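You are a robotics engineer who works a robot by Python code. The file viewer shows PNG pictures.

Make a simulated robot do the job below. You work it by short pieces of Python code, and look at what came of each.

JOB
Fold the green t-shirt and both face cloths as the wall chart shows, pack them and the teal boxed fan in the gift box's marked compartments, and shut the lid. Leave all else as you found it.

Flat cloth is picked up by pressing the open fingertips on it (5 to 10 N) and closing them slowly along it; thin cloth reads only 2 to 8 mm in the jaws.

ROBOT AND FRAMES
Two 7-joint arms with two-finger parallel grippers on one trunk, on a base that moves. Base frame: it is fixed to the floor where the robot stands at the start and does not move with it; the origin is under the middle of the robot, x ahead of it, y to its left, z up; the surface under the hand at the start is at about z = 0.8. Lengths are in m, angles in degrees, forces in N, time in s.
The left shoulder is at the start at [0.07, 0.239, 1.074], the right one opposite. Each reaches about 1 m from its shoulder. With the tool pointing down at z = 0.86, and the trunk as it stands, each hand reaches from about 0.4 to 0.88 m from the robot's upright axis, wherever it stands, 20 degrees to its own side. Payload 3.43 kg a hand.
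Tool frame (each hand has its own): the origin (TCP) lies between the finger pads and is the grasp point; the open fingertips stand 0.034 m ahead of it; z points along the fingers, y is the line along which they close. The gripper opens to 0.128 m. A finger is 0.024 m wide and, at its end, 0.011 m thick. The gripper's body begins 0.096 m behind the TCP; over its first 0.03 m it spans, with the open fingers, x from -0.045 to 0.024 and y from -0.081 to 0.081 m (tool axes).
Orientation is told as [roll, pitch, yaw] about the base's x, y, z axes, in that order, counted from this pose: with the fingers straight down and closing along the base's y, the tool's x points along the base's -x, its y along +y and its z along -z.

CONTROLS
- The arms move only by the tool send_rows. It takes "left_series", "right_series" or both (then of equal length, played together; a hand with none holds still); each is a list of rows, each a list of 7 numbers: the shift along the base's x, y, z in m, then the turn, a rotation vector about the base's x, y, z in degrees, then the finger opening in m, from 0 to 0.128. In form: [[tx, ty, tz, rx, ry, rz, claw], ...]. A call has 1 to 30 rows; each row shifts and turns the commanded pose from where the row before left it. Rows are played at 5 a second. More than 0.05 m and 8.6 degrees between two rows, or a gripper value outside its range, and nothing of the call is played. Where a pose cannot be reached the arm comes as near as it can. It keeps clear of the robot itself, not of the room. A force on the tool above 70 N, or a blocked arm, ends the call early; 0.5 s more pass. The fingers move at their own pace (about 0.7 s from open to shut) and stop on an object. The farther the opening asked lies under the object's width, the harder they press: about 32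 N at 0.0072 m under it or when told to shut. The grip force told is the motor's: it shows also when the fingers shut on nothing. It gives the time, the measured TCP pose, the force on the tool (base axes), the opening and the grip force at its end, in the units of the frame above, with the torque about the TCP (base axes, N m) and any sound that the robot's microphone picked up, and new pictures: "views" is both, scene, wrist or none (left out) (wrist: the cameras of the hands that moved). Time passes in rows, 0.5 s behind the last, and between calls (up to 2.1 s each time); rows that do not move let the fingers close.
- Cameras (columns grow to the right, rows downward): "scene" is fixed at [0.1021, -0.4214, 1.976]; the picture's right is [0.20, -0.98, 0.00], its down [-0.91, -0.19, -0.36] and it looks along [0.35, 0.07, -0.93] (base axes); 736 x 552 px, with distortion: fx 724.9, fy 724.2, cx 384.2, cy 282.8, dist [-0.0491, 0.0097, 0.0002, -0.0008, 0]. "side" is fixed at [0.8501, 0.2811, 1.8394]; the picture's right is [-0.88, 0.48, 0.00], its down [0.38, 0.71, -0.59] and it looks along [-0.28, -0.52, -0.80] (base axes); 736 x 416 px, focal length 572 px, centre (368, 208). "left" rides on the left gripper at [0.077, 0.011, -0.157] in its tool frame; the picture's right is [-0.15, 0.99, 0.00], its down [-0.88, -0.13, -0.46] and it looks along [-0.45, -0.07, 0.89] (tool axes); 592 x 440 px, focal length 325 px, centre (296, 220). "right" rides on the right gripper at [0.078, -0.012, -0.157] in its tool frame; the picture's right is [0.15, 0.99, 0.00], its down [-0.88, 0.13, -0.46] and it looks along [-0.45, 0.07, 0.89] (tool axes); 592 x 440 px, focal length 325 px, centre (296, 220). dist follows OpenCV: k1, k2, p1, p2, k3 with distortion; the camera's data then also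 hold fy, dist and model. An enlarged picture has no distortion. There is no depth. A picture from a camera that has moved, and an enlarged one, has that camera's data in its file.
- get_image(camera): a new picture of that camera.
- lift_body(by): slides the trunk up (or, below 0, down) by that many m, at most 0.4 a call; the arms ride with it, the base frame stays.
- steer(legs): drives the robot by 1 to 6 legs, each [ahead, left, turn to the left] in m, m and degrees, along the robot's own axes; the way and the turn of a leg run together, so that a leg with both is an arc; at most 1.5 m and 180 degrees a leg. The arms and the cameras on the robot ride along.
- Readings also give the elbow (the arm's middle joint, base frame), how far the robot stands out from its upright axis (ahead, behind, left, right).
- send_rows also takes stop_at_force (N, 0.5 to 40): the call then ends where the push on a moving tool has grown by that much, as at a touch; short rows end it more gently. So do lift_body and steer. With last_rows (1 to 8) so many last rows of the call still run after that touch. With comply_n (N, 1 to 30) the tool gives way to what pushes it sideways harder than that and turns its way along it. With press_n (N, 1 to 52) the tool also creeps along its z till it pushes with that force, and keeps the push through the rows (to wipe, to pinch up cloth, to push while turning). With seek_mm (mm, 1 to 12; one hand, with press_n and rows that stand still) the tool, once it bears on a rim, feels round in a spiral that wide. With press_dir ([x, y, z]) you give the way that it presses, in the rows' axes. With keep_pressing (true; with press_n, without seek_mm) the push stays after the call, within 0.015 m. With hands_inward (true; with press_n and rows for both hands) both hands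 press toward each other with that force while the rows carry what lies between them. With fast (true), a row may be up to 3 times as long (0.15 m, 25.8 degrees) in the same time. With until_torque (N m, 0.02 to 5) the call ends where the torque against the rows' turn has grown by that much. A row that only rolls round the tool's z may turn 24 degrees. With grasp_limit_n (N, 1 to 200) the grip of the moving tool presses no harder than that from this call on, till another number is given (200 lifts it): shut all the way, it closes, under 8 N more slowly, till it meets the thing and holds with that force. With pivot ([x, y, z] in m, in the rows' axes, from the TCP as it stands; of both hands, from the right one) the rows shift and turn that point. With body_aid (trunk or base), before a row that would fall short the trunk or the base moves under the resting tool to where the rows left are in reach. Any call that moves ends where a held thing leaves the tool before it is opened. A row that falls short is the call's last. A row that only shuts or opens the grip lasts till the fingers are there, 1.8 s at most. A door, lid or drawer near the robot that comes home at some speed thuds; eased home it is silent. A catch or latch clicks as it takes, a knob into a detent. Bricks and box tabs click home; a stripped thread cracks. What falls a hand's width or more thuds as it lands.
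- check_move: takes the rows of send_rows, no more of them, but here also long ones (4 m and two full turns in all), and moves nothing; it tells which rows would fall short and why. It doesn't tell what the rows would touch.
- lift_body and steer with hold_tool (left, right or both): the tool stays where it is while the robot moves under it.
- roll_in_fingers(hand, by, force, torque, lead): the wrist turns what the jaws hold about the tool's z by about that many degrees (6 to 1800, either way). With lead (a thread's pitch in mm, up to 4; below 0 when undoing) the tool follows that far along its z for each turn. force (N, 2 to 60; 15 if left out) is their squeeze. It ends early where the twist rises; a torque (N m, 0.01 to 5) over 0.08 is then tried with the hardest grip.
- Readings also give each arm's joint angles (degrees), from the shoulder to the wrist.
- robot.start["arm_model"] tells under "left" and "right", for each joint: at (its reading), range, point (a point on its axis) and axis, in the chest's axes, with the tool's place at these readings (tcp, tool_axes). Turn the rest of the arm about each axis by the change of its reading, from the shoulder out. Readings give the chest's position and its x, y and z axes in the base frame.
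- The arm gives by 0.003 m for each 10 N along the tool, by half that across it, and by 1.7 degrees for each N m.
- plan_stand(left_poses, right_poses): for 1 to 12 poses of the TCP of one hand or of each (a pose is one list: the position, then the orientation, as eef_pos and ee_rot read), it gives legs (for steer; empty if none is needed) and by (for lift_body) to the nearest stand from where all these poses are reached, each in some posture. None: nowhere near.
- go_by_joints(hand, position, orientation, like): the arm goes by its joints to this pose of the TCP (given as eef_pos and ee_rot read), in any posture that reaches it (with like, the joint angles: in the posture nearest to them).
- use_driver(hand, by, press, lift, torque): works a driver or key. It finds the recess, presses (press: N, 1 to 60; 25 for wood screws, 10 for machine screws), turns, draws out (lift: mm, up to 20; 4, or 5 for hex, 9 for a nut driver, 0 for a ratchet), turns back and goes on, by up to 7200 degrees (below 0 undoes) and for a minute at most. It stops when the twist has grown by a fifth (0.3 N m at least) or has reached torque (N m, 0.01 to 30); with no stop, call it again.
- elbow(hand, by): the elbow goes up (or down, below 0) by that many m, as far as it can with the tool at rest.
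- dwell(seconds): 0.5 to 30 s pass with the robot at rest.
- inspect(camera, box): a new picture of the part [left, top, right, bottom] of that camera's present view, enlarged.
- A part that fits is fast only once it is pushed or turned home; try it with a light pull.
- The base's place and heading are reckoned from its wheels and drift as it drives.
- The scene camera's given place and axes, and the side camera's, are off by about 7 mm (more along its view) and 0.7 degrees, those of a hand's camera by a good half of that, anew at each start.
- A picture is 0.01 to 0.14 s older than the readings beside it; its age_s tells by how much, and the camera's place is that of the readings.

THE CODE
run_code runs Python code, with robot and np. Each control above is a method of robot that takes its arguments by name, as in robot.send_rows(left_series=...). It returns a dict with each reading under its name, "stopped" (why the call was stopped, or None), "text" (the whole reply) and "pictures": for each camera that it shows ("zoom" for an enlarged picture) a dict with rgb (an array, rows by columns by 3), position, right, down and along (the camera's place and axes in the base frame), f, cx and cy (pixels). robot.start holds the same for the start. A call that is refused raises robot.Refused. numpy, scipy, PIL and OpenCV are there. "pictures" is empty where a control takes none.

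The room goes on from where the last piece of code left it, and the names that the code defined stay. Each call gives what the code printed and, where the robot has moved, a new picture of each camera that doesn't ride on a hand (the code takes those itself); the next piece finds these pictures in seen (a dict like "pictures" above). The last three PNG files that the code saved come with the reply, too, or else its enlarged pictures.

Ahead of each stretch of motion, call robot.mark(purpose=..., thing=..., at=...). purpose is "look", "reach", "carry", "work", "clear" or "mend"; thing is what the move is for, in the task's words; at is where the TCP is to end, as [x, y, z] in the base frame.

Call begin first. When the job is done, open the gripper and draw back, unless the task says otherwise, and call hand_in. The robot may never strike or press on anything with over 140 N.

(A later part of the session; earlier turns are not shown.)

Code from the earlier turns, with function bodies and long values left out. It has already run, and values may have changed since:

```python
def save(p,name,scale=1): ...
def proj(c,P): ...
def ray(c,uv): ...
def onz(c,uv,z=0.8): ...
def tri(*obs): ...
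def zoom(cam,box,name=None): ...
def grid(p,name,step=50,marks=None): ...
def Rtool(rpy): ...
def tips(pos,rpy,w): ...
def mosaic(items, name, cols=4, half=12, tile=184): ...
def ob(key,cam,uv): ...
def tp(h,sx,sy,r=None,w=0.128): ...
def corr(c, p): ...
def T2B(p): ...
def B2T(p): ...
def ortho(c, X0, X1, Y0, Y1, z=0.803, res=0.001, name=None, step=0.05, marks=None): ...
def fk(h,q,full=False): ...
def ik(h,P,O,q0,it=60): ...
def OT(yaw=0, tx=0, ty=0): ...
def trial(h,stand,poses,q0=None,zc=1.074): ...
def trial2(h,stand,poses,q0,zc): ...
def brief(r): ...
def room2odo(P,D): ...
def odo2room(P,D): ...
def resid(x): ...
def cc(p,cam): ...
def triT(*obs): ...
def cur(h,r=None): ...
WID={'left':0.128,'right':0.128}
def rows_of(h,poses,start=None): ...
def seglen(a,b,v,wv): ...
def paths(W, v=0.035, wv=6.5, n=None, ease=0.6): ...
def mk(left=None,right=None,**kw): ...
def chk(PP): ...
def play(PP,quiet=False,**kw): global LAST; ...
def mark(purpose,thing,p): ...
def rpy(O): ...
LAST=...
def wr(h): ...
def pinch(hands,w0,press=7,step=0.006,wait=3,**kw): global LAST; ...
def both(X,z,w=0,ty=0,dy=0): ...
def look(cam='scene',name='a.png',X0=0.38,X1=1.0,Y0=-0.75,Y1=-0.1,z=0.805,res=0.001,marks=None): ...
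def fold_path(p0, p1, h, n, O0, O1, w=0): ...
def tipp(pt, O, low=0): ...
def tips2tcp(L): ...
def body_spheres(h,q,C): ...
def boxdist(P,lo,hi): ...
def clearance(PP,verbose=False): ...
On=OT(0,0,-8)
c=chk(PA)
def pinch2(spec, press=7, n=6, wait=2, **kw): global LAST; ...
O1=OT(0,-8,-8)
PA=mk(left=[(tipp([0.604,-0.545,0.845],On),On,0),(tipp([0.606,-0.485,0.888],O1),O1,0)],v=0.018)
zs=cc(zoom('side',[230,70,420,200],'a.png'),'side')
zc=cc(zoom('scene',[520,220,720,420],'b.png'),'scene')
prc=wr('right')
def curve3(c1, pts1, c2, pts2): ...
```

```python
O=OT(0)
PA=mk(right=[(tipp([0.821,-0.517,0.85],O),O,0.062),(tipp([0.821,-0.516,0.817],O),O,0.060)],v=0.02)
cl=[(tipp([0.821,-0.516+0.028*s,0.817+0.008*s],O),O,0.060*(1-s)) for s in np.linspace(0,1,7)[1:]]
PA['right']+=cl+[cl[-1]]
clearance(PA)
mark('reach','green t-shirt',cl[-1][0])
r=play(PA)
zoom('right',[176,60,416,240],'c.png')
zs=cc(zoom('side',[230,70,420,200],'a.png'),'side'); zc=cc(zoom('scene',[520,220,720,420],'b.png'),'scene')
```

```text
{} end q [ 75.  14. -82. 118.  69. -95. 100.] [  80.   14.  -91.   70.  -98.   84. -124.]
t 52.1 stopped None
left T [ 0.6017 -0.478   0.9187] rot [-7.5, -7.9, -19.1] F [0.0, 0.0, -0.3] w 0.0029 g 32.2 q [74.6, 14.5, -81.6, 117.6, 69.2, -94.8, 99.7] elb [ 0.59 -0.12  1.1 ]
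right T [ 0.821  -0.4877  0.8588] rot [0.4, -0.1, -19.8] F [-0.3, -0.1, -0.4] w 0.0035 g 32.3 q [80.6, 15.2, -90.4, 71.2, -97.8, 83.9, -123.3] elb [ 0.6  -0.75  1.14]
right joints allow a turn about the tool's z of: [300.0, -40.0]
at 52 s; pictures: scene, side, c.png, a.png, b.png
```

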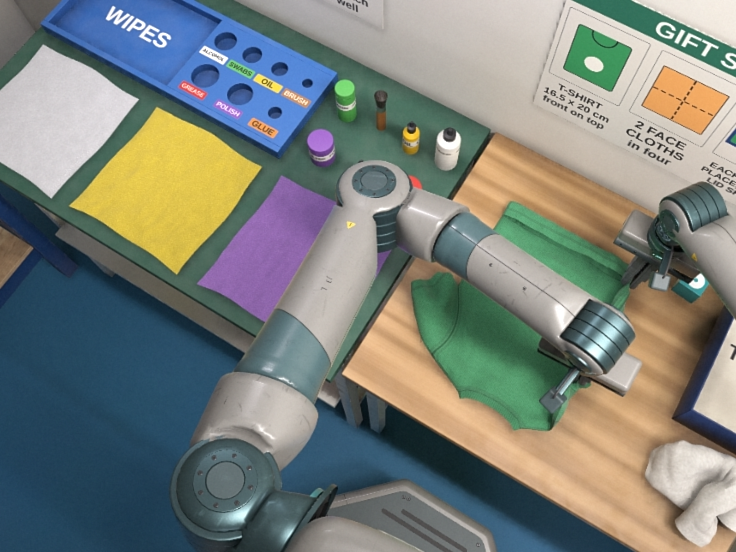

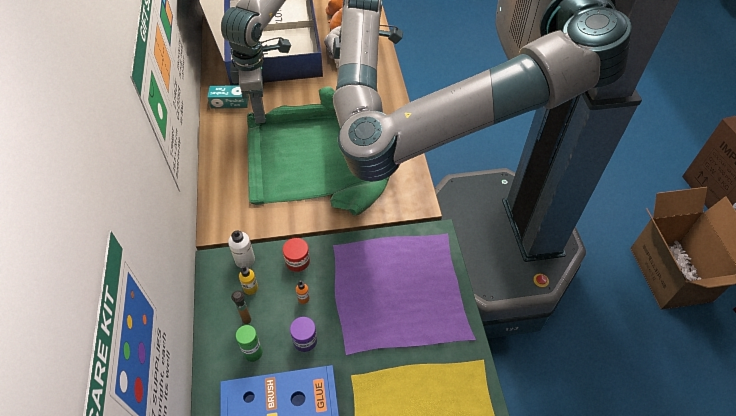

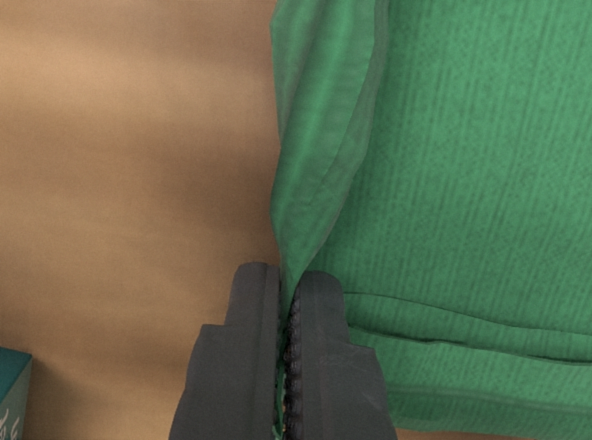

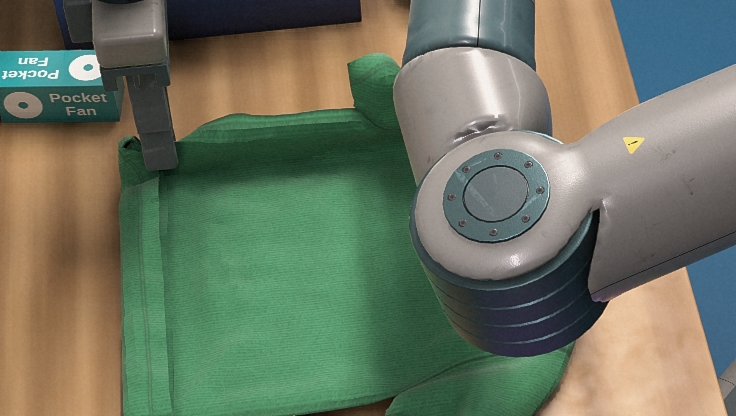

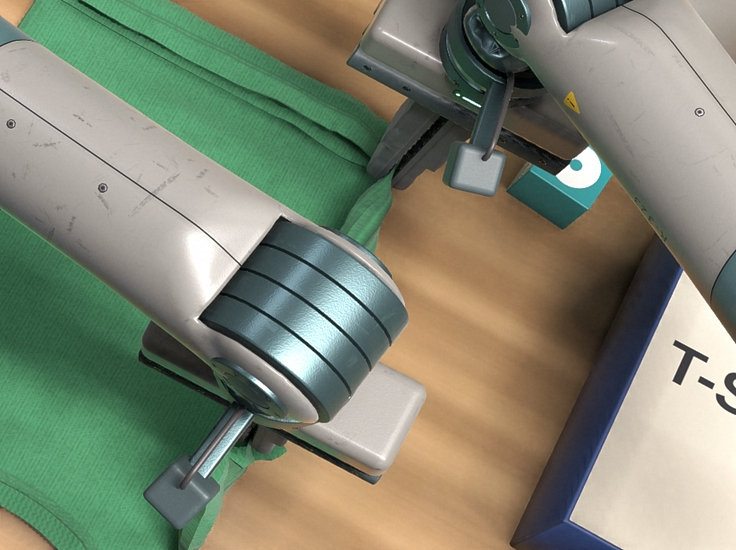

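```python
def T(pt,O,w=0): return (tipp(pt,O),O,w)
PA=mk(left=[T([0.605,-0.435,0.874],OT(0,-20,-8)),T([0.604,-0.376,0.824],OT(0,-32,-8))],
      right=[T([0.821,-0.462,0.838],OT(0,-12)),T([0.821,-0.430,0.822],OT(0,-25))],v=0.013,wv=3.5)
clearance(PA); c=chk(PA)
if 'every row' in c['text']:
    mark('work','green t-shirt',PA['left'][-1][0])
    r=play(PA)
    look('scene','a.png',0.45,0.92,-0.62,-0.14,res=0.0007,z=0.81)
    zoom('right',[120,0,480,270],'c.png'); zoom('left',[120,0,480,270],'b.png')
```

```text
{} end q [ 56.  45. -76. 126.  65. -63.  78.] [  82.  -10. -101.   43. -103.   98. -126.]
13 rows: every row is in reach
t 55.9 stopped None
left T [ 0.5989 -0.3589  0.8522] rot [-32.3, -7.8, -17.6] F [0.6, 1.1, -0.5] w 0.0029 g 32.2 q [56.5, 44.6, -75.4, 127.0, 64.1, -62.9, 77.9] elb [0.46 0.09 1.03]
right T [ 0.8212 -0.4162  0.8524] rot [-25.1, -0.1, -19.8] F [0.1, -0.5, 0.2] w 0.0035 g 32.6 q [82.3, -9.6, -101.6, 44.3, -102.5, 97.9, -124.6] elb [ 0.6  -0.57  1.14]
left joints allow a turn about the tool's z of: [310.0, -130.0]
right joints allow a turn about the tool's z of: [300.0, -40.0]
at 57 s; pictures: scene, side, a.png, c.png, b.png
```

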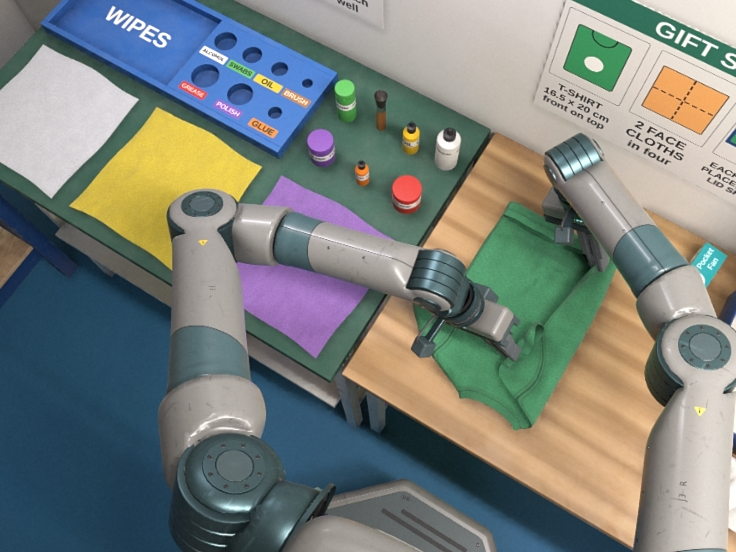

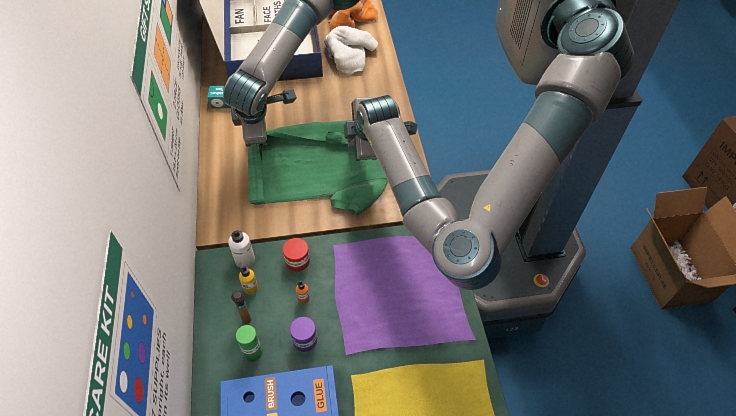

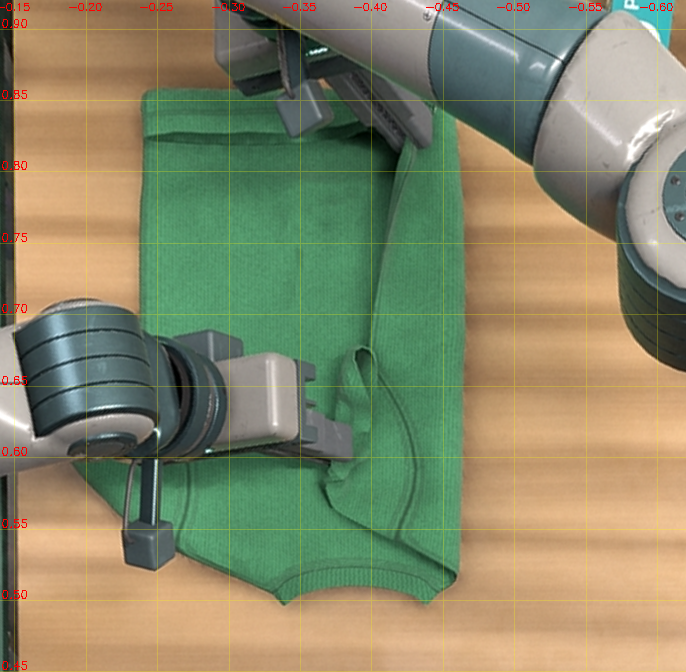

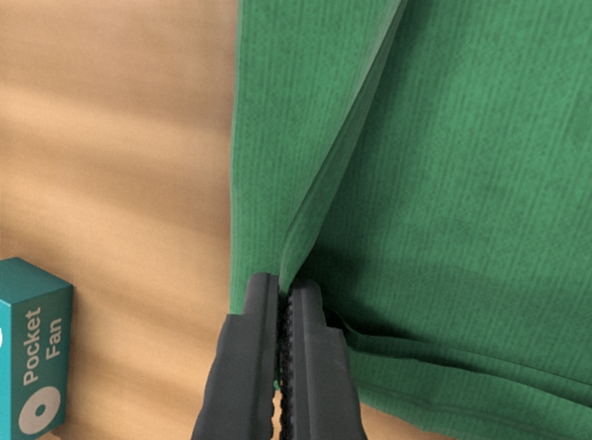

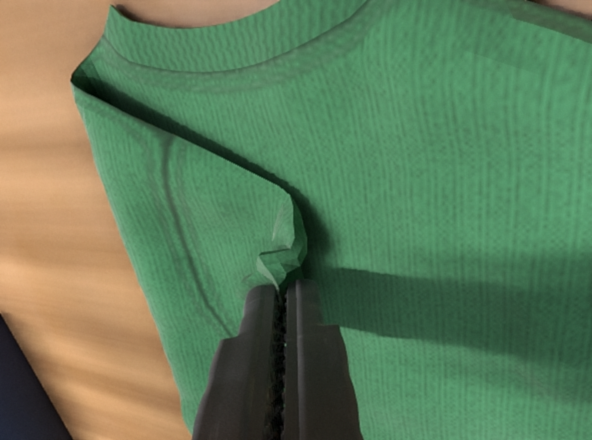

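```python
Ol=OT(0,-32,-8); Orr=OT(0,-25)
P1={'left':[T([0.604,-0.381,0.822],Ol),T([0.604,-0.386,0.821],Ol)],'right':[T([0.821,-0.436,0.821],Orr),T([0.821,-0.441,0.820],Orr)]}
P2={'left':[T([0.604,-0.384,0.822],Ol,0.010),T([0.604,-0.378,0.823],Ol,0.020),T([0.604,-0.365,0.825],Ol,0.026),T([0.604,-0.345,0.830],Ol,0.03)],
    'right':[T([0.821,-0.439,0.821],Orr,0.010),T([0.821,-0.433,0.822],Orr,0.018),T([0.821,-0.421,0.823],OT(0,-22),0.022),T([0.821,-0.404,0.826],OT(0,-18),0.024)]}
P3=paths({'left':[P2['left'][-1],T([0.61,-0.32,0.845],OT(0,-28,-8),0.035),T([0.68,-0.27,0.90],OT(0,-10,-4),0.05)],
          'right':[P2['right'][-1],T([0.818,-0.385,0.84],OT(0,-12),0.028),T([0.76,-0.42,0.90],OT(0,5,-4),0.04)]},v=0.03,ease=0.3)
PA={h:P1[h]+P2[h]+P3[h] for h in P1}
clearance(PA); c=chk(PA)
```

```text
{'arms': (0.042, 10)} end q [ 75.  43. -76. 114.  81. -87.  70.] [  84.   16.  -87.   88.  -98.   85. -108.]
11 rows: every row is in reach
at 58 s; pictures: scene, side
```

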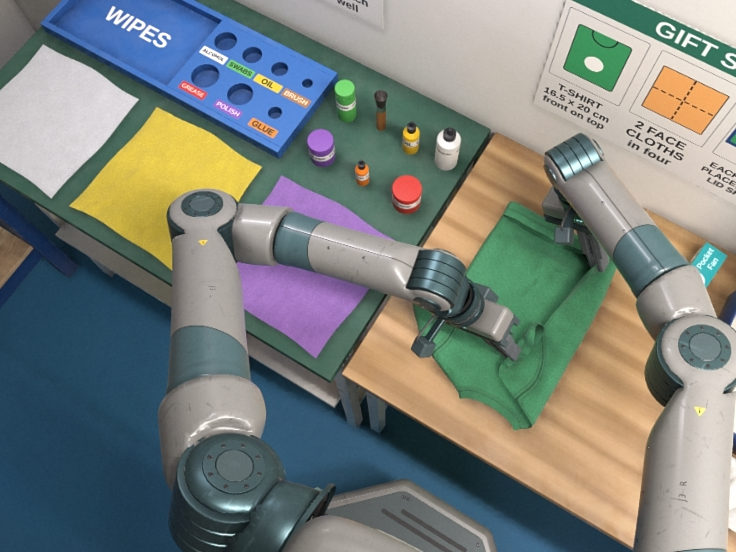

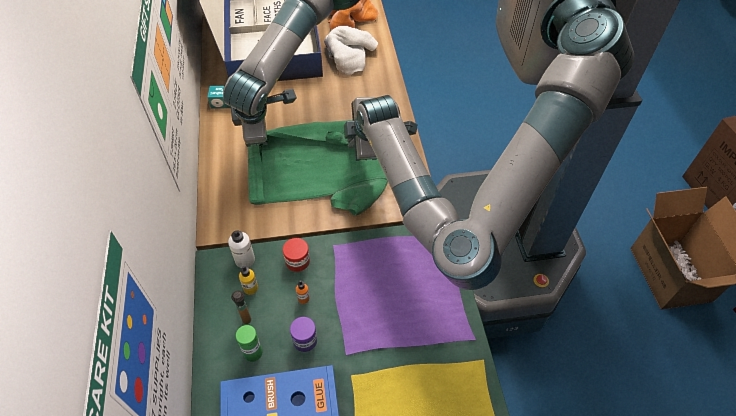

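```python
P3=paths({'left':[P2['left'][-1],T([0.61,-0.32,0.845],OT(0,-28,-8),0.035),T([0.72,-0.22,0.90],OT(0,-5,-2),0.055)],
          'right':[P2['right'][-1],T([0.818,-0.385,0.84],OT(0,-12),0.028),T([0.76,-0.42,0.90],OT(0,5,-4),0.04)]},v=0.03,ease=0.3)
mark('clear','green t-shirt',P3['left'][-1][0])
r=play({h:P1[h]+P2[h]+P3[h] for h in P1})
look('scene','a.png',0.45,0.92,-0.62,-0.14,res=0.0007,z=0.81)
save(robot.get_image(camera='right')['pictures']['right'],'c.png'); save(robot.get_image(camera='left')['pictures']['left'],'b.png')
```

```text
t 60.9 stopped None
left T [ 0.7185 -0.216   0.9335] rot [-5.3, -1.9, -19.7] F [-0.4, 0.2, -0.8] w 0.0535 g 0.1 q [78.0, 43.5, -78.1, 105.3, 83.3, -90.1, 60.4] elb [0.51 0.08 1.14]
right T [ 0.7573 -0.423   0.9342] rot [4.9, -3.9, -20.0] F [-0.1, 0.0, -0.3] w 0.0392 g 0.1 q [84.9, 16.0, -87.5, 89.1, -97.5, 85.1, -106.8] elb [ 0.61 -0.76  1.17]
left joints allow a turn about the tool's z of: [230.0, -110.0]
right joints allow a turn about the tool's z of: [290.0, -60.0]
at 61 s; pictures: scene, side, a.png, c.png, b.png
```

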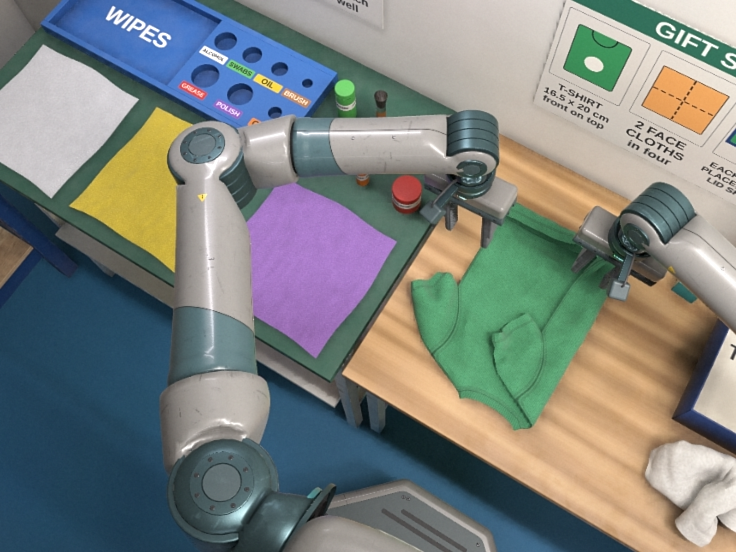

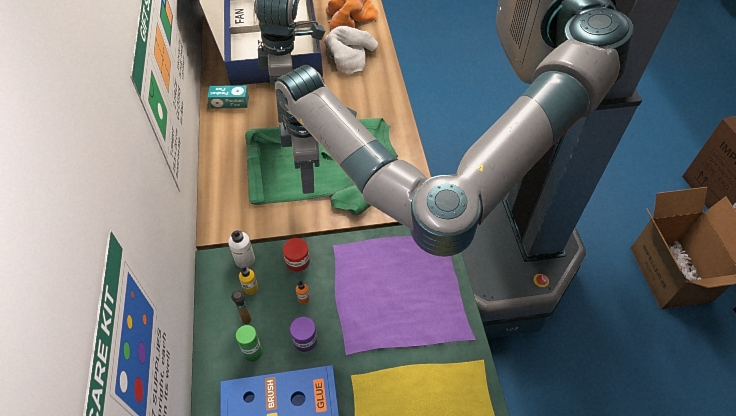

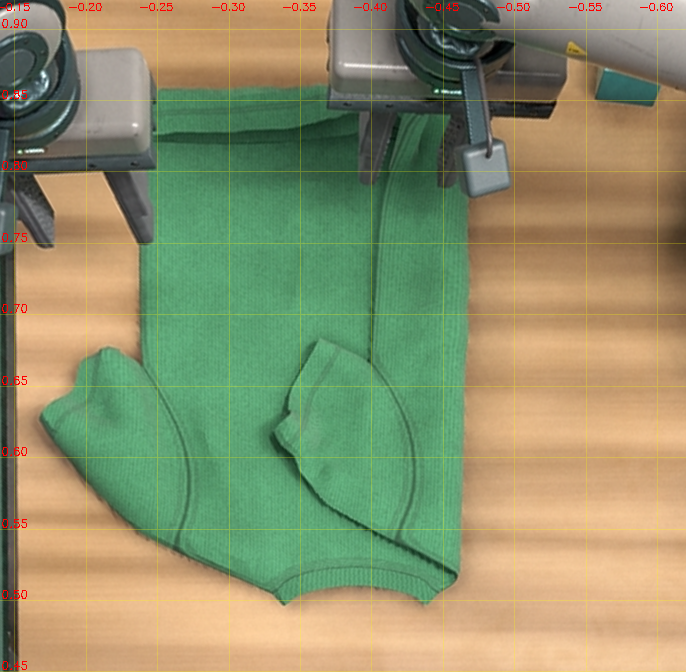

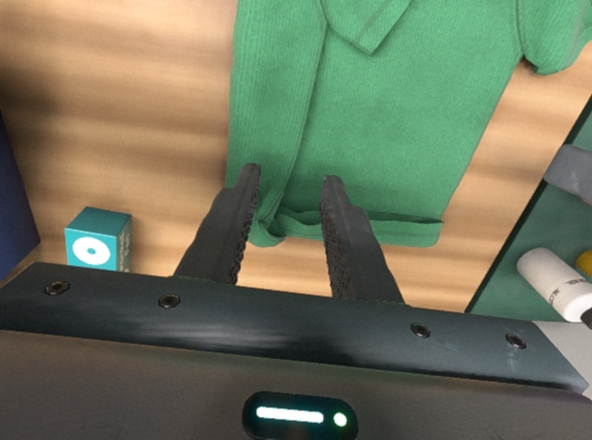

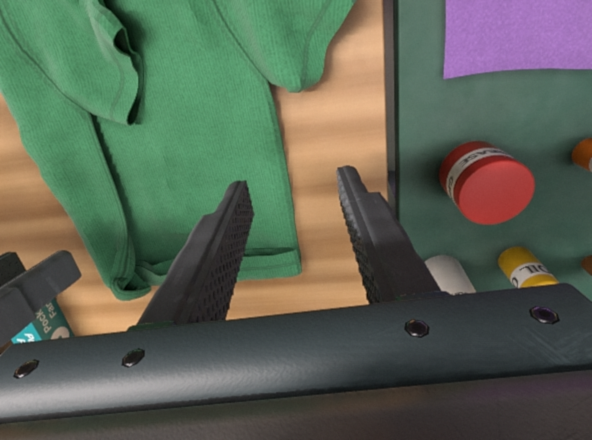

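```python
zoom('right',[200,150,400,300],'c.png'); zoom('scene',[390,255,513,347],'b.png')
On=OT(0,0,-8)
PA=mk(right=[(np.array([0.66,-0.38,0.925]),OT(0,2,-8),0.044),T([0.612,-0.24,0.875],On,0.044),T([0.612,-0.212,0.812],On,0.044)],
      left=[(np.array([0.80,-0.235,0.93]),OT(0),0.06),(np.array([0.815,-0.25,0.925]),OT(0),0.065),(np.array([0.815,-0.25,0.92]),OT(0),0.065)])
clearance(PA); c=chk(PA)
```

```text
{'arms': (0.038, 1)} end q [ 80.  29. -81.  80.  81. -93.  50.] [  78.  -12.  -97.   85. -109.   86.  -81.]
11 rows: every row is in reach
at 61 s; pictures: scene, side, c.png, b.png
```

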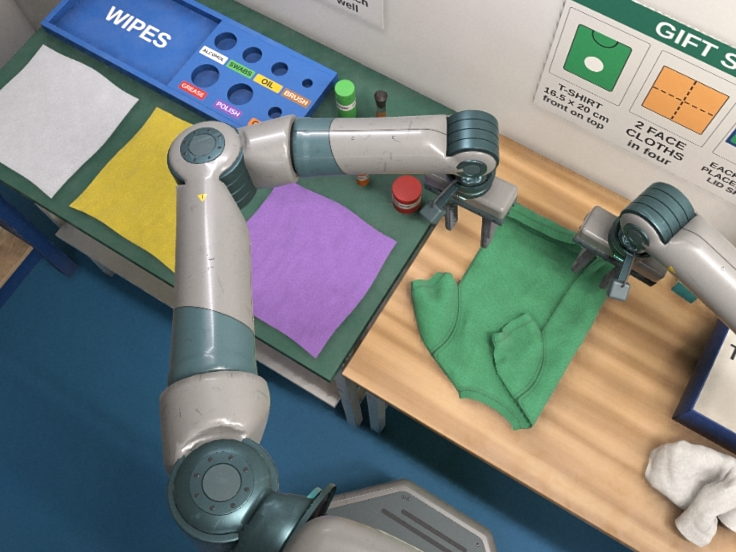

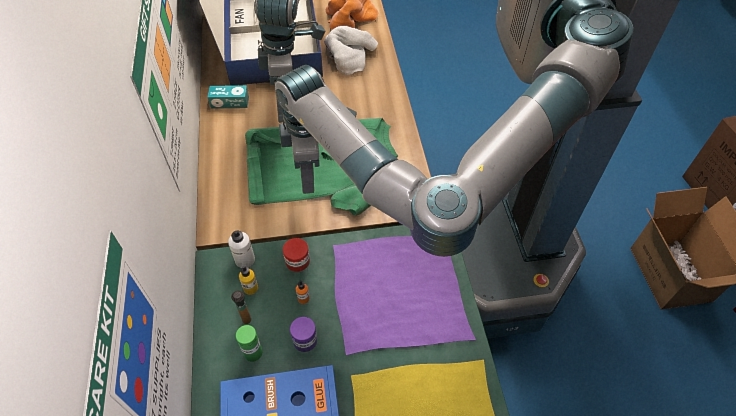

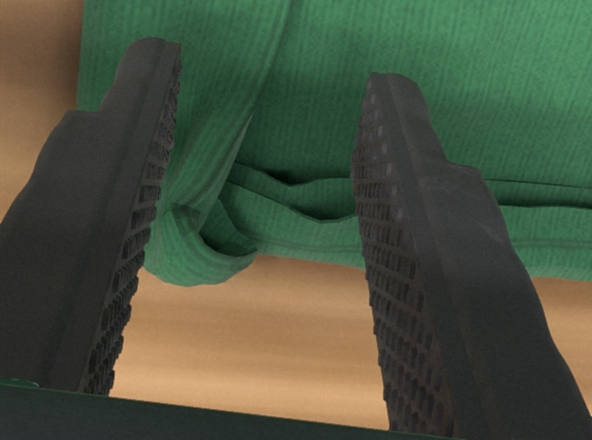

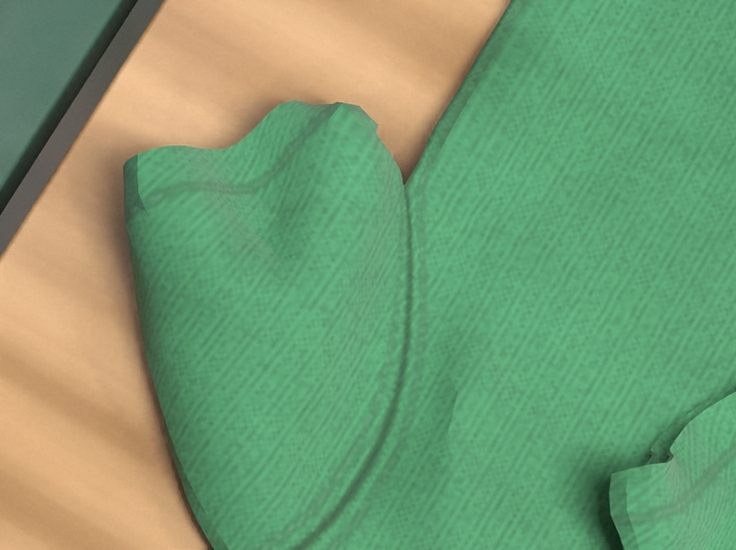

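```python
PA=mk(right=[(np.array([0.66,-0.38,0.925]),OT(0,2,-8),0.044),T([0.612,-0.235,0.875],On,0.044),T([0.612,-0.212,0.809],On,0.044)],
      left=[(np.array([0.80,-0.235,0.93]),OT(0),0.06),(np.array([0.815,-0.25,0.925]),OT(0),0.065),(np.array([0.815,-0.25,0.92]),OT(0),0.065)],v=0.03)
mark('reach','green t-shirt',PA['right'][-1][0])
r=play(PA,quiet=True)
r=pinch2({'right':[0,-0.015,0]})
zoom('right',[196,100,396,250],'b.png')
if r['right_width']>0.0012:
    O1=OT(0,8,-8)
    PA=mk(right=[T([0.610,-0.238,0.842],On),T([0.610,-0.290,0.880],O1)],v=0.018)
    mark('work','green t-shirt',PA['right'][-1][0])
    r=play(PA)
    plc=wr('left'); save(plc,'c.png')
    zc=cc(zoom('scene',[400,160,640,400],'a.png'),'scene')
```

```text
t 70.9 stopped None
left T [ 0.815  -0.2505  0.9197] rot [0.0, 0.1, -19.9] F [0.0, 0.2, -0.2] w 0.0653 g 0.0 q [81.1, 28.8, -81.6, 80.4, 81.4, -92.7, 50.4] elb [ 0.57 -0.01  1.15]
right T [ 0.6076 -0.2264  0.8378] rot [-0.2, -8.3, -19.6] F [1.4, 0.6, 6.4] w 0.0057 g 3.1 q [78.0, -10.2, -97.5, 87.8, -110.0, 85.8, -80.0] elb [ 0.59 -0.56  1.11]
t 73.0 stopped None
left T [ 0.8152 -0.2506  0.9196] rot [0.0, 0.1, -19.9] F [0.2, 0.0, -0.1] w 0.0653 g 0.0 q [81.1, 28.9, -81.6, 80.5, 81.4, -92.6, 50.4] elb [ 0.57 -0.01  1.15]
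right T [ 0.6062 -0.2955  0.9101] rot [8.0, -7.7, -20.5] F [0.2, 0.2, 0.3] w 0.004 g 31.9 q [82.1, 3.7, -91.0, 106.3, -107.6, 84.8, -76.6] elb [ 0.61 -0.66  1.14]
right joints allow a turn about the tool's z of: [260.0, -100.0]
at 73 s; pictures: scene, side, b.png, c.png, a.png
```

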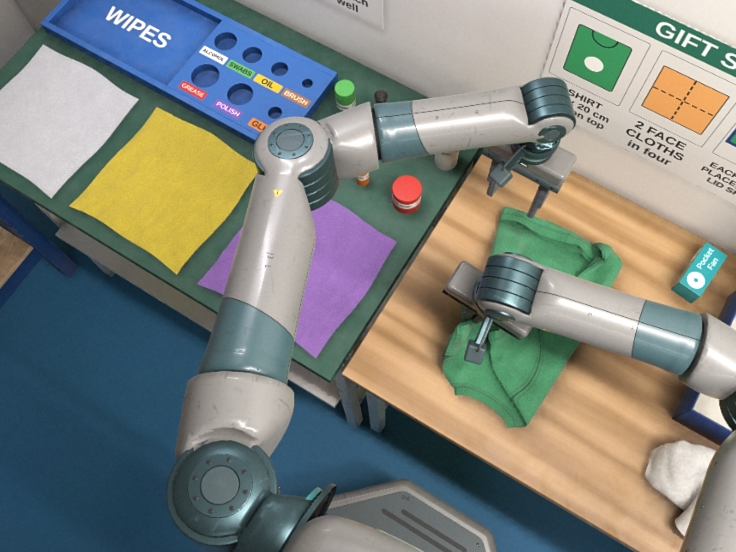

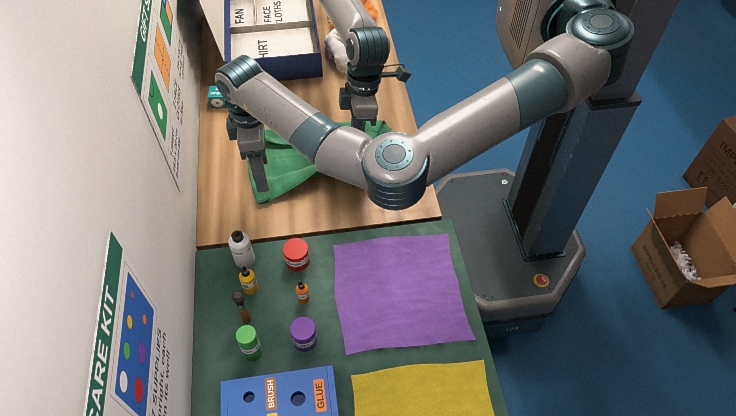

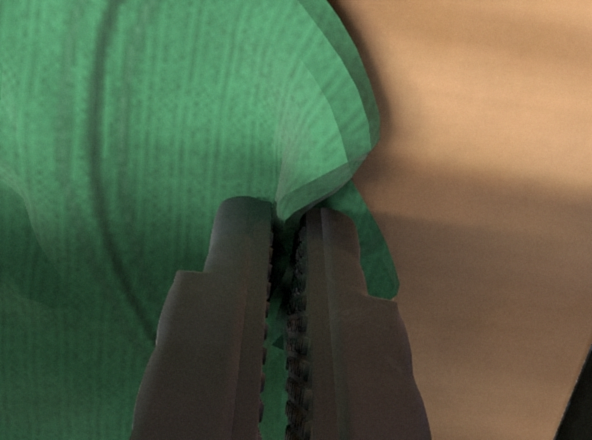

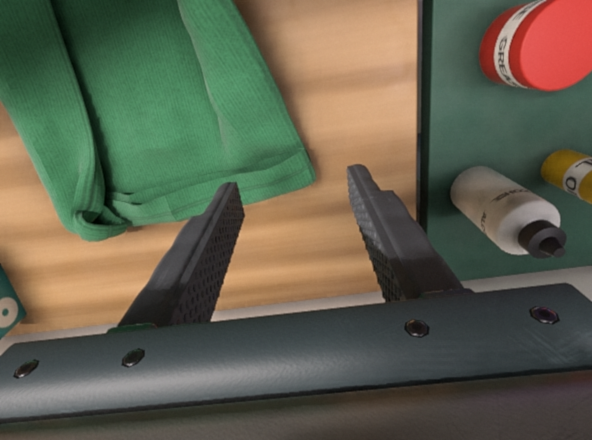

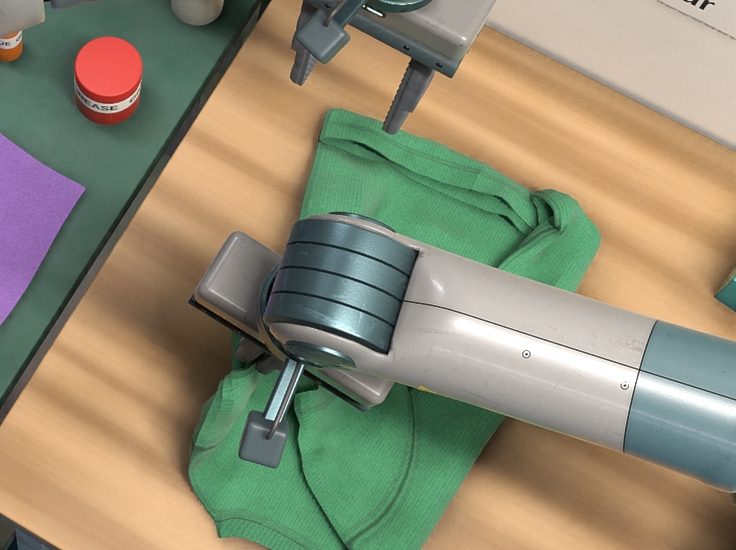

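```python
look('scene','a.png',0.45,0.92,-0.62,-0.14,res=0.0007,z=0.81)
zs=cc(zoom('side',[235,140,365,214],'b.png'),'side')
zl=cc(zoom('left',[150,0,450,222],'c.png'),'left')
print('flap corner',triT((zc,(321,141)),(plc,(305,150))))
print('roll corner',triT((zc,(329,109)),(plc,(315,180))))
```

```text
flap corner (array([ 0.812 , -0.2424,  0.805 ]), [0.0005, 0.0005])
roll corner (array([ 0.8345, -0.2366,  0.8164]), [0.0005, 0.0005])
at 73 s; pictures: a.png, b.png, c.png
```

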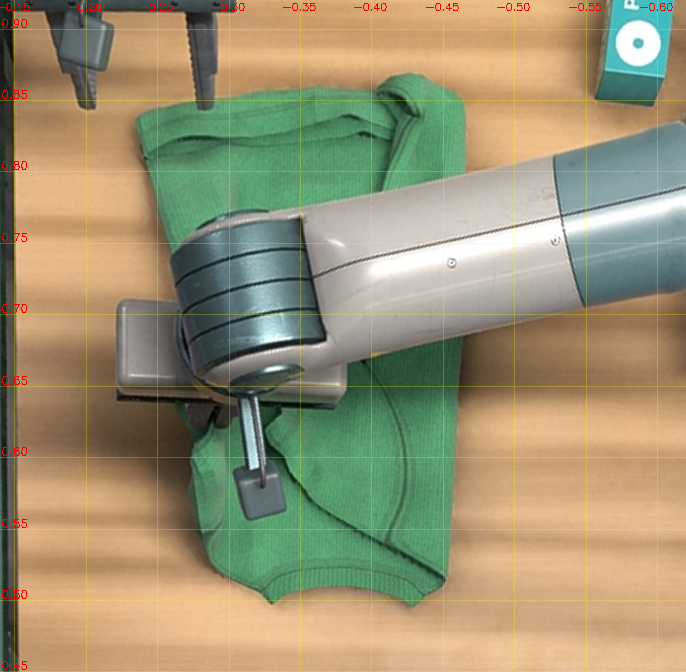

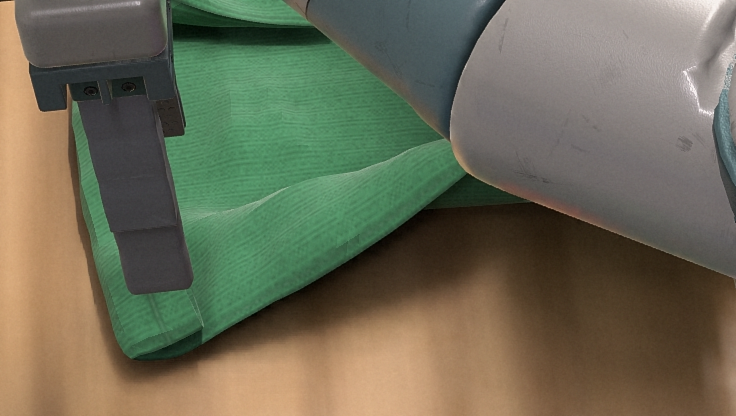

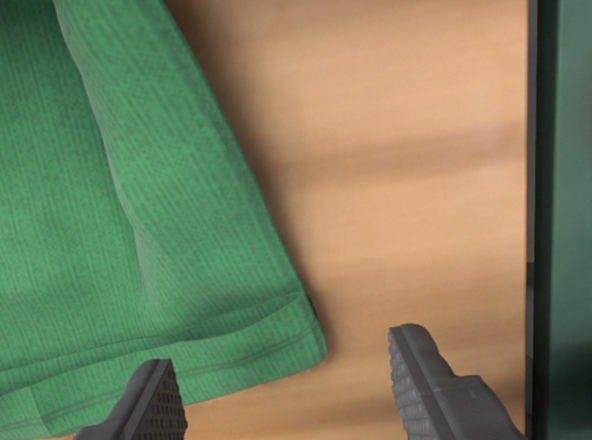

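```python
print('seam'); curve3(zl,[(303,290),(280,232),(255,180),(210,80),(165,0)],zs,[(190,350),(203,341),(300,288),(400,226),(470,176),(520,140)])
print('ridge'); curve3(zl,[(140,240),(105,160),(80,80),(55,0)],zs,[(170,225),(190,220),(250,203),(320,176),(400,153),(450,140)])
save(wr('right'),'a.png')
```

```text
seam
(303, 290) [ 0.808  -0.2427  0.8087] [0.0001, 0.0001]
(280, 232) [ 0.7823 -0.2482  0.8185] [0.0001, 0.0001]
(255, 180) [ 0.7621 -0.254   0.8249] [0.0002, 0.0002]
(210, 80) [ 0.7293 -0.2621  0.8396] [0.0, 0.0]
(165, 0) [ 0.7078 -0.2699  0.8483] [0.0001, 0.0001]
ridge
(140, 240) [ 0.7759 -0.2998  0.8264] [0.0001, 0.0001]
(105, 160) [ 0.7471 -0.3034  0.8327] [0.0001, 0.0001]
(80, 80) [ 0.723  -0.3029  0.8396] [0.0001, 0.0001]
(55, 0) [ 0.7023 -0.3027  0.8444] [0.0, 0.0]
at 73 s; pictures: a.png
```

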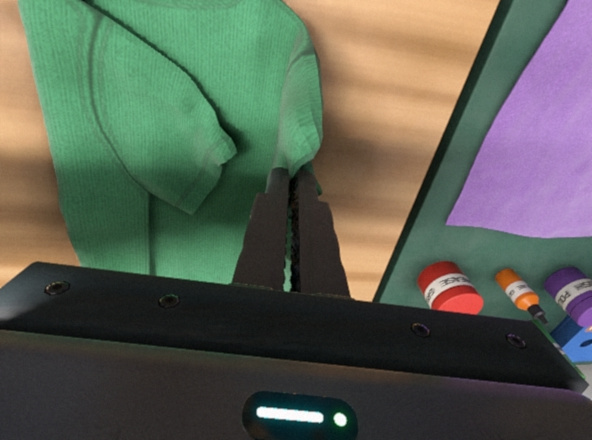

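```python
O=OT(0,-10)
PA=mk(left=[T([0.789,-0.254,0.85],O,0.062),T([0.788,-0.2565,0.809],O,0.060)],v=0.02)
cl=[T([0.788+0.003*s,-0.2565-0.027*s,0.809+0.018*s**1.2],OT(0,-10+8*s),0.060*(1-s)) for s in np.linspace(0,1,8)[1:]]
PA['left']+=cl+[cl[-1]]
clearance(PA)
mark('reach','green t-shirt',cl[-1][0])
r=play(PA)
zoom('left',[156,40,436,250],'c.png')
zs=cc(zoom('side',[235,140,365,214],'b.png'),'side'); zc=cc(zoom('scene',[440,160,640,310],'a.png'),'scene')
```

```text
{'bottles left': (0.028, 5), 'arms': (0.049, 10)} end q [ 75.  28. -83.  83.  78. -87.  55.] [  82.    4.  -91.  106. -108.   85.  -77.]
t 76.1 stopped None
left T [ 0.7912 -0.2823  0.8611] rot [-2.1, -0.1, -19.8] F [0.3, 0.3, -0.5] w 0.0022 g 27.3 q [75.6, 28.2, -82.4, 84.2, 78.2, -87.5, 54.9] elb [ 0.57 -0.02  1.11]
right T [ 0.6061 -0.2955  0.91  ] rot [8.0, -7.7, -20.4] F [0.4, 0.6, -0.1] w 0.004 g 32.4 q [82.0, 3.6, -91.1, 106.3, -107.7, 84.7, -76.7] elb [ 0.61 -0.66  1.14]
left joints allow a turn about the tool's z of: [220.0, -120.0]
at 77 s; pictures: scene, side, c.png, b.png, a.png
```

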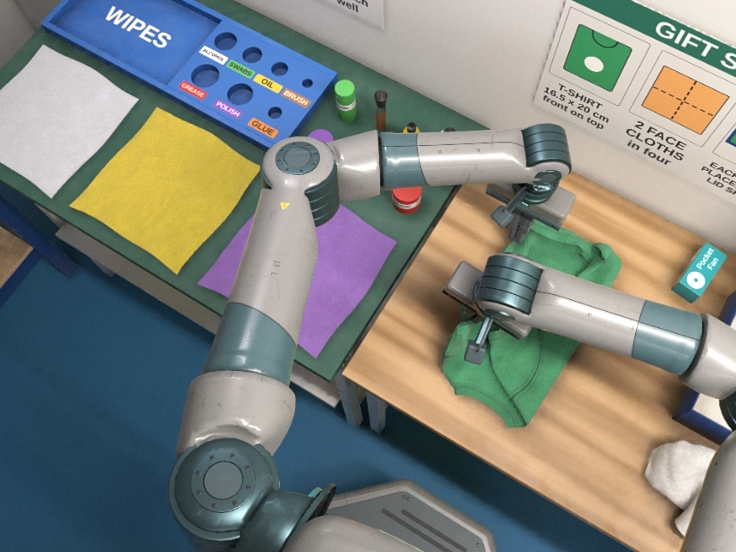

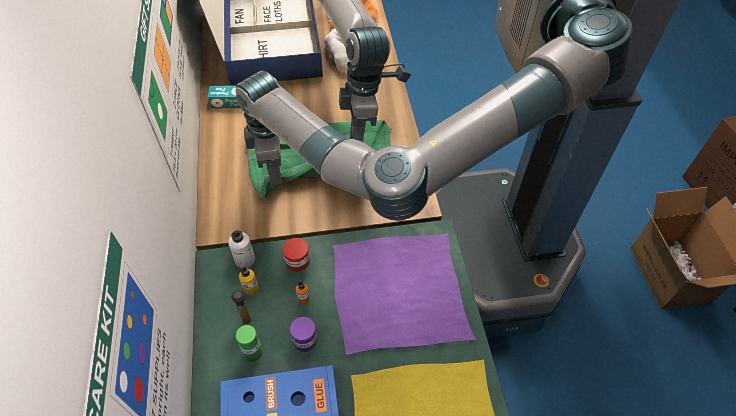

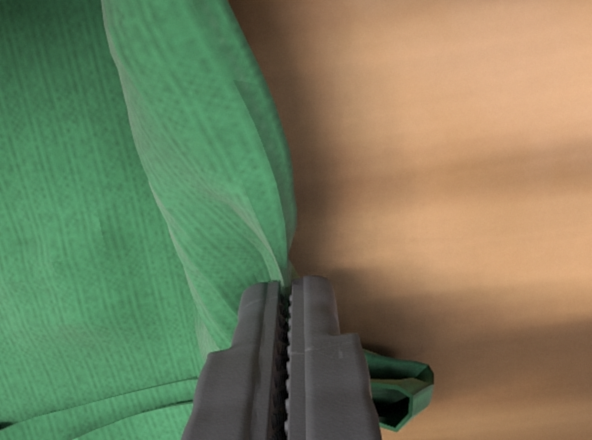

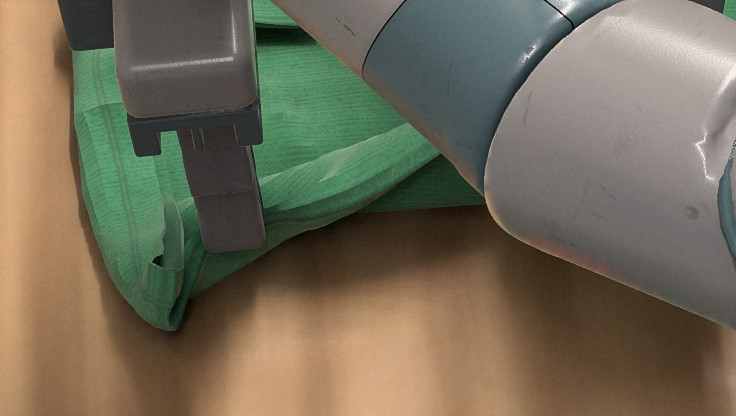

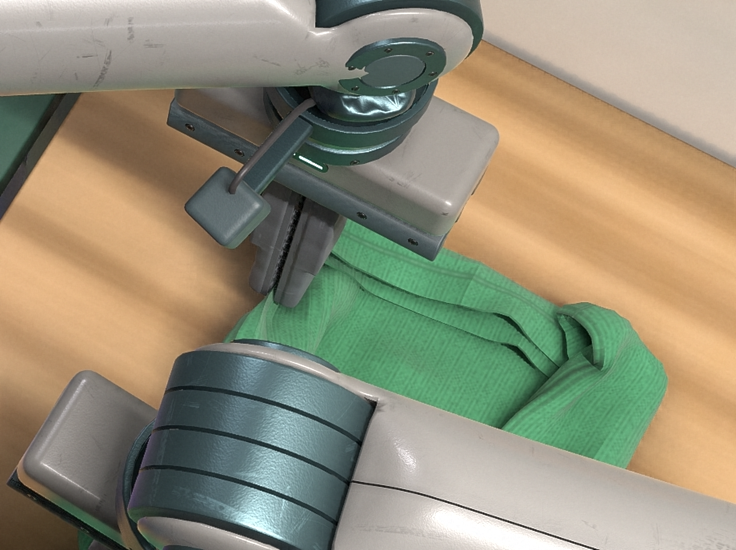

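```python
PA=mk(right=[T([0.610,-0.325,0.872],OT(0,20,-8)),T([0.612,-0.368,0.828],OT(0,32,-8))],
      left=[T([0.800,-0.303,0.848],OT(0,12)),T([0.808,-0.345,0.824],OT(0,27))],v=0.012,wv=3.5)
clearance(PA); c=chk(PA)
if 'every row' in c['text']:
    mark('work','green t-shirt',PA['left'][-1][0])
    r=play(PA)
    look('scene','a.png',0.45,0.92,-0.62,-0.14,res=0.0007,z=0.81)
    zoom('left',[120,30,480,300],'c.png'); zs=cc(zoom('side',[230,110,420,218],'b.png'),'side')
```

```text
{'arms': (0.049, 0)} end q [  80.    3.  -96.   61.   70. -103.   59.] [  68.   29.  -89.  120. -121.   60.  -87.]
11 rows: every row is in reach
t 81.3 stopped None
left T [ 0.8081 -0.3606  0.8548] rot [26.9, 0.2, -19.6] F [-0.1, -0.9, -0.4] w 0.0022 g 27.5 q [79.8, 3.5, -94.5, 62.3, 69.6, -104.0, 59.1] elb [ 0.61 -0.2   1.13]
right T [ 0.608  -0.3861  0.8564] rot [32.4, -7.7, -22.0] F [0.3, 0.7, 0.4] w 0.0037 g 31.4 q [67.6, 28.8, -88.4, 120.8, -121.6, 60.2, -86.1] elb [ 0.55 -0.85  1.06]
left joints allow a turn about the tool's z of: [230.0, -120.0]
right joints allow a turn about the tool's z of: [310.0, -160.0]
at 82 s; pictures: scene, side, a.png, c.png, b.png
```

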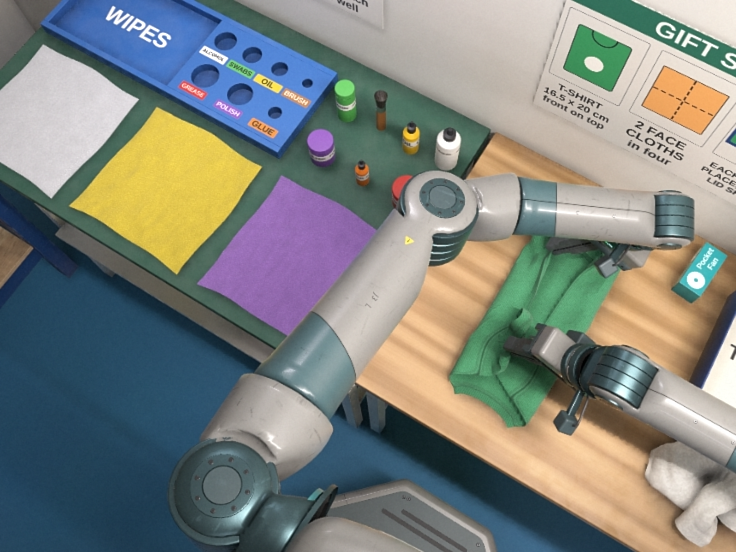

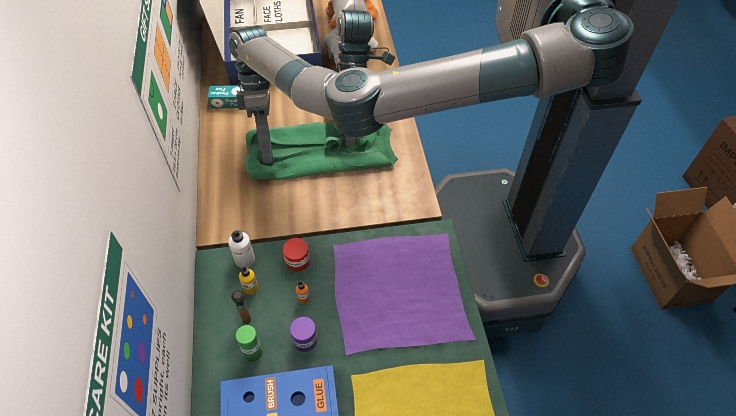

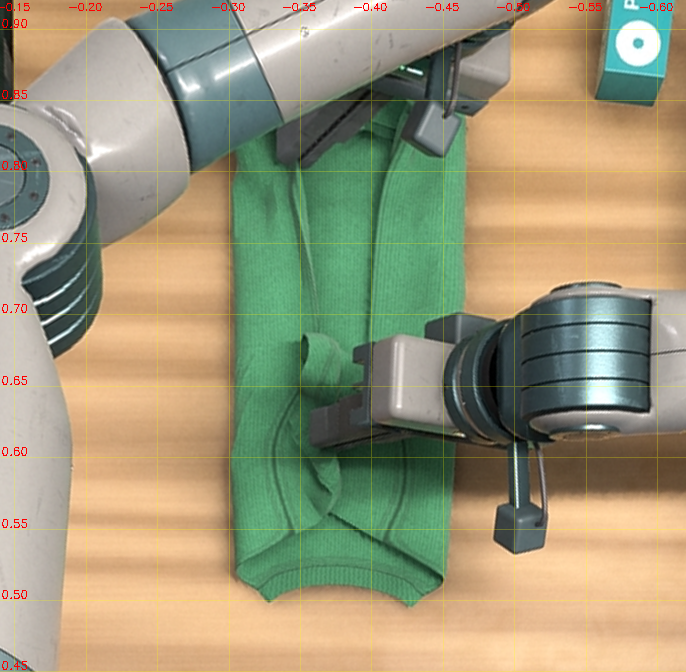

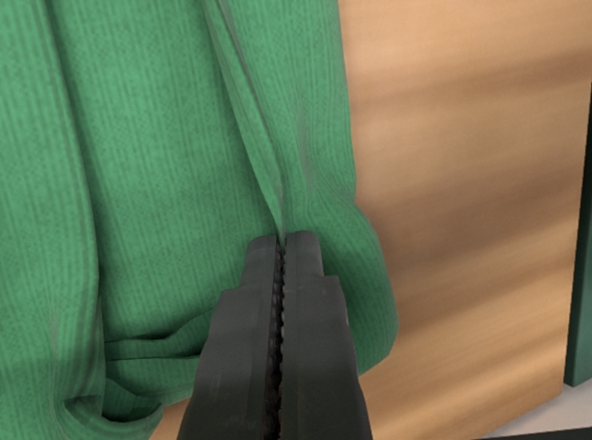

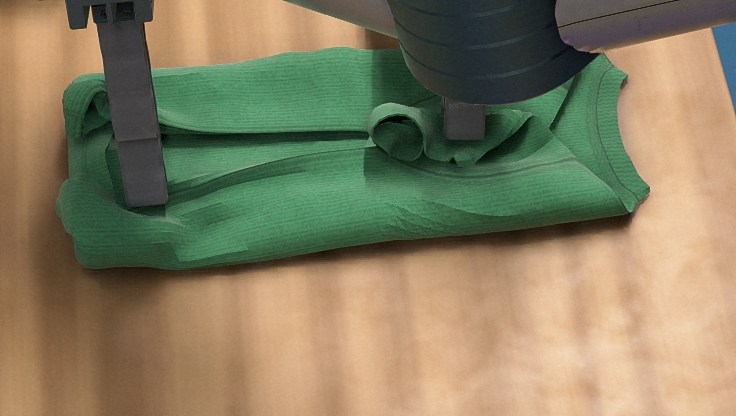

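```python
Orr=OT(0,32,-8); Ol=OT(0,27)
P1={'right':[T([0.612,-0.362,0.828],Orr),T([0.612,-0.354,0.827],Orr),T([0.612,-0.349,0.826],Orr)],'left':[T([0.808,-0.345,0.823],Ol),T([0.808,-0.344,0.821],Ol),T([0.808,-0.343,0.819],Ol)]}
P2={'right':[T([0.612,-0.351,0.827],Orr,0.010),T([0.612,-0.358,0.829],Orr,0.020),T([0.612,-0.372,0.832],Orr,0.026),T([0.612,-0.392,0.837],Orr,0.03)],
    'left':[T([0.808,-0.345,0.820],Ol,0.010),T([0.808,-0.351,0.821],Ol,0.016),T([0.807,-0.362,0.823],OT(0,24),0.018),T([0.805,-0.378,0.829],OT(0,20),0.018)]}
P3=paths({'right':[P2['right'][-1],T([0.608,-0.42,0.852],OT(0,28,-8),0.035),T([0.57,-0.49,0.89],OT(-15,18,-4),0.045)],
          'left':[P2['left'][-1],T([0.803,-0.388,0.848],OT(0,12),0.022),T([0.81,-0.38,0.885],OT(0,0),0.05)]},v=0.03,ease=0.3)
PA={h:P1[h]+P2[h]+P3[h] for h in P1}
clearance(PA)
mark('clear','green t-shirt',P3['left'][-1][0])
r=play(PA)
look('scene','a.png',0.45,0.92,-0.62,-0.14,res=0.0007,z=0.81)
plc=wr('left'); save(plc,'c.png'); zs=cc(zoom('side',[230,110,420,218],'b.png'),'side')
```

```text
{} end q [ 80.  15. -80.  74.  79. -94.  58.] [  77.   38.  -86.  132. -105.   76.  -72.]
t 84.7 stopped None
left T [ 0.81   -0.3801  0.9185] rot [0.4, -0.4, -20.1] F [0.4, -0.3, -1.0] w 0.0497 g 0.1 q [80.4, 15.2, -80.7, 75.5, 78.6, -94.1, 58.6] elb [ 0.6  -0.11  1.14]
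right T [ 0.5675 -0.5008  0.9221] rot [18.3, 1.0, -34.7] F [0.1, 0.4, -0.1] w 0.046 g 0.2 q [77.1, 38.3, -85.1, 132.6, -104.8, 76.9, -70.9] elb [ 0.54 -0.91  1.13]
left joints allow a turn about the tool's z of: [230.0, -120.0]
right joints allow a turn about the tool's z of: [250.0, -100.0]
at 85 s; pictures: scene, side, a.png, c.png, b.png
```

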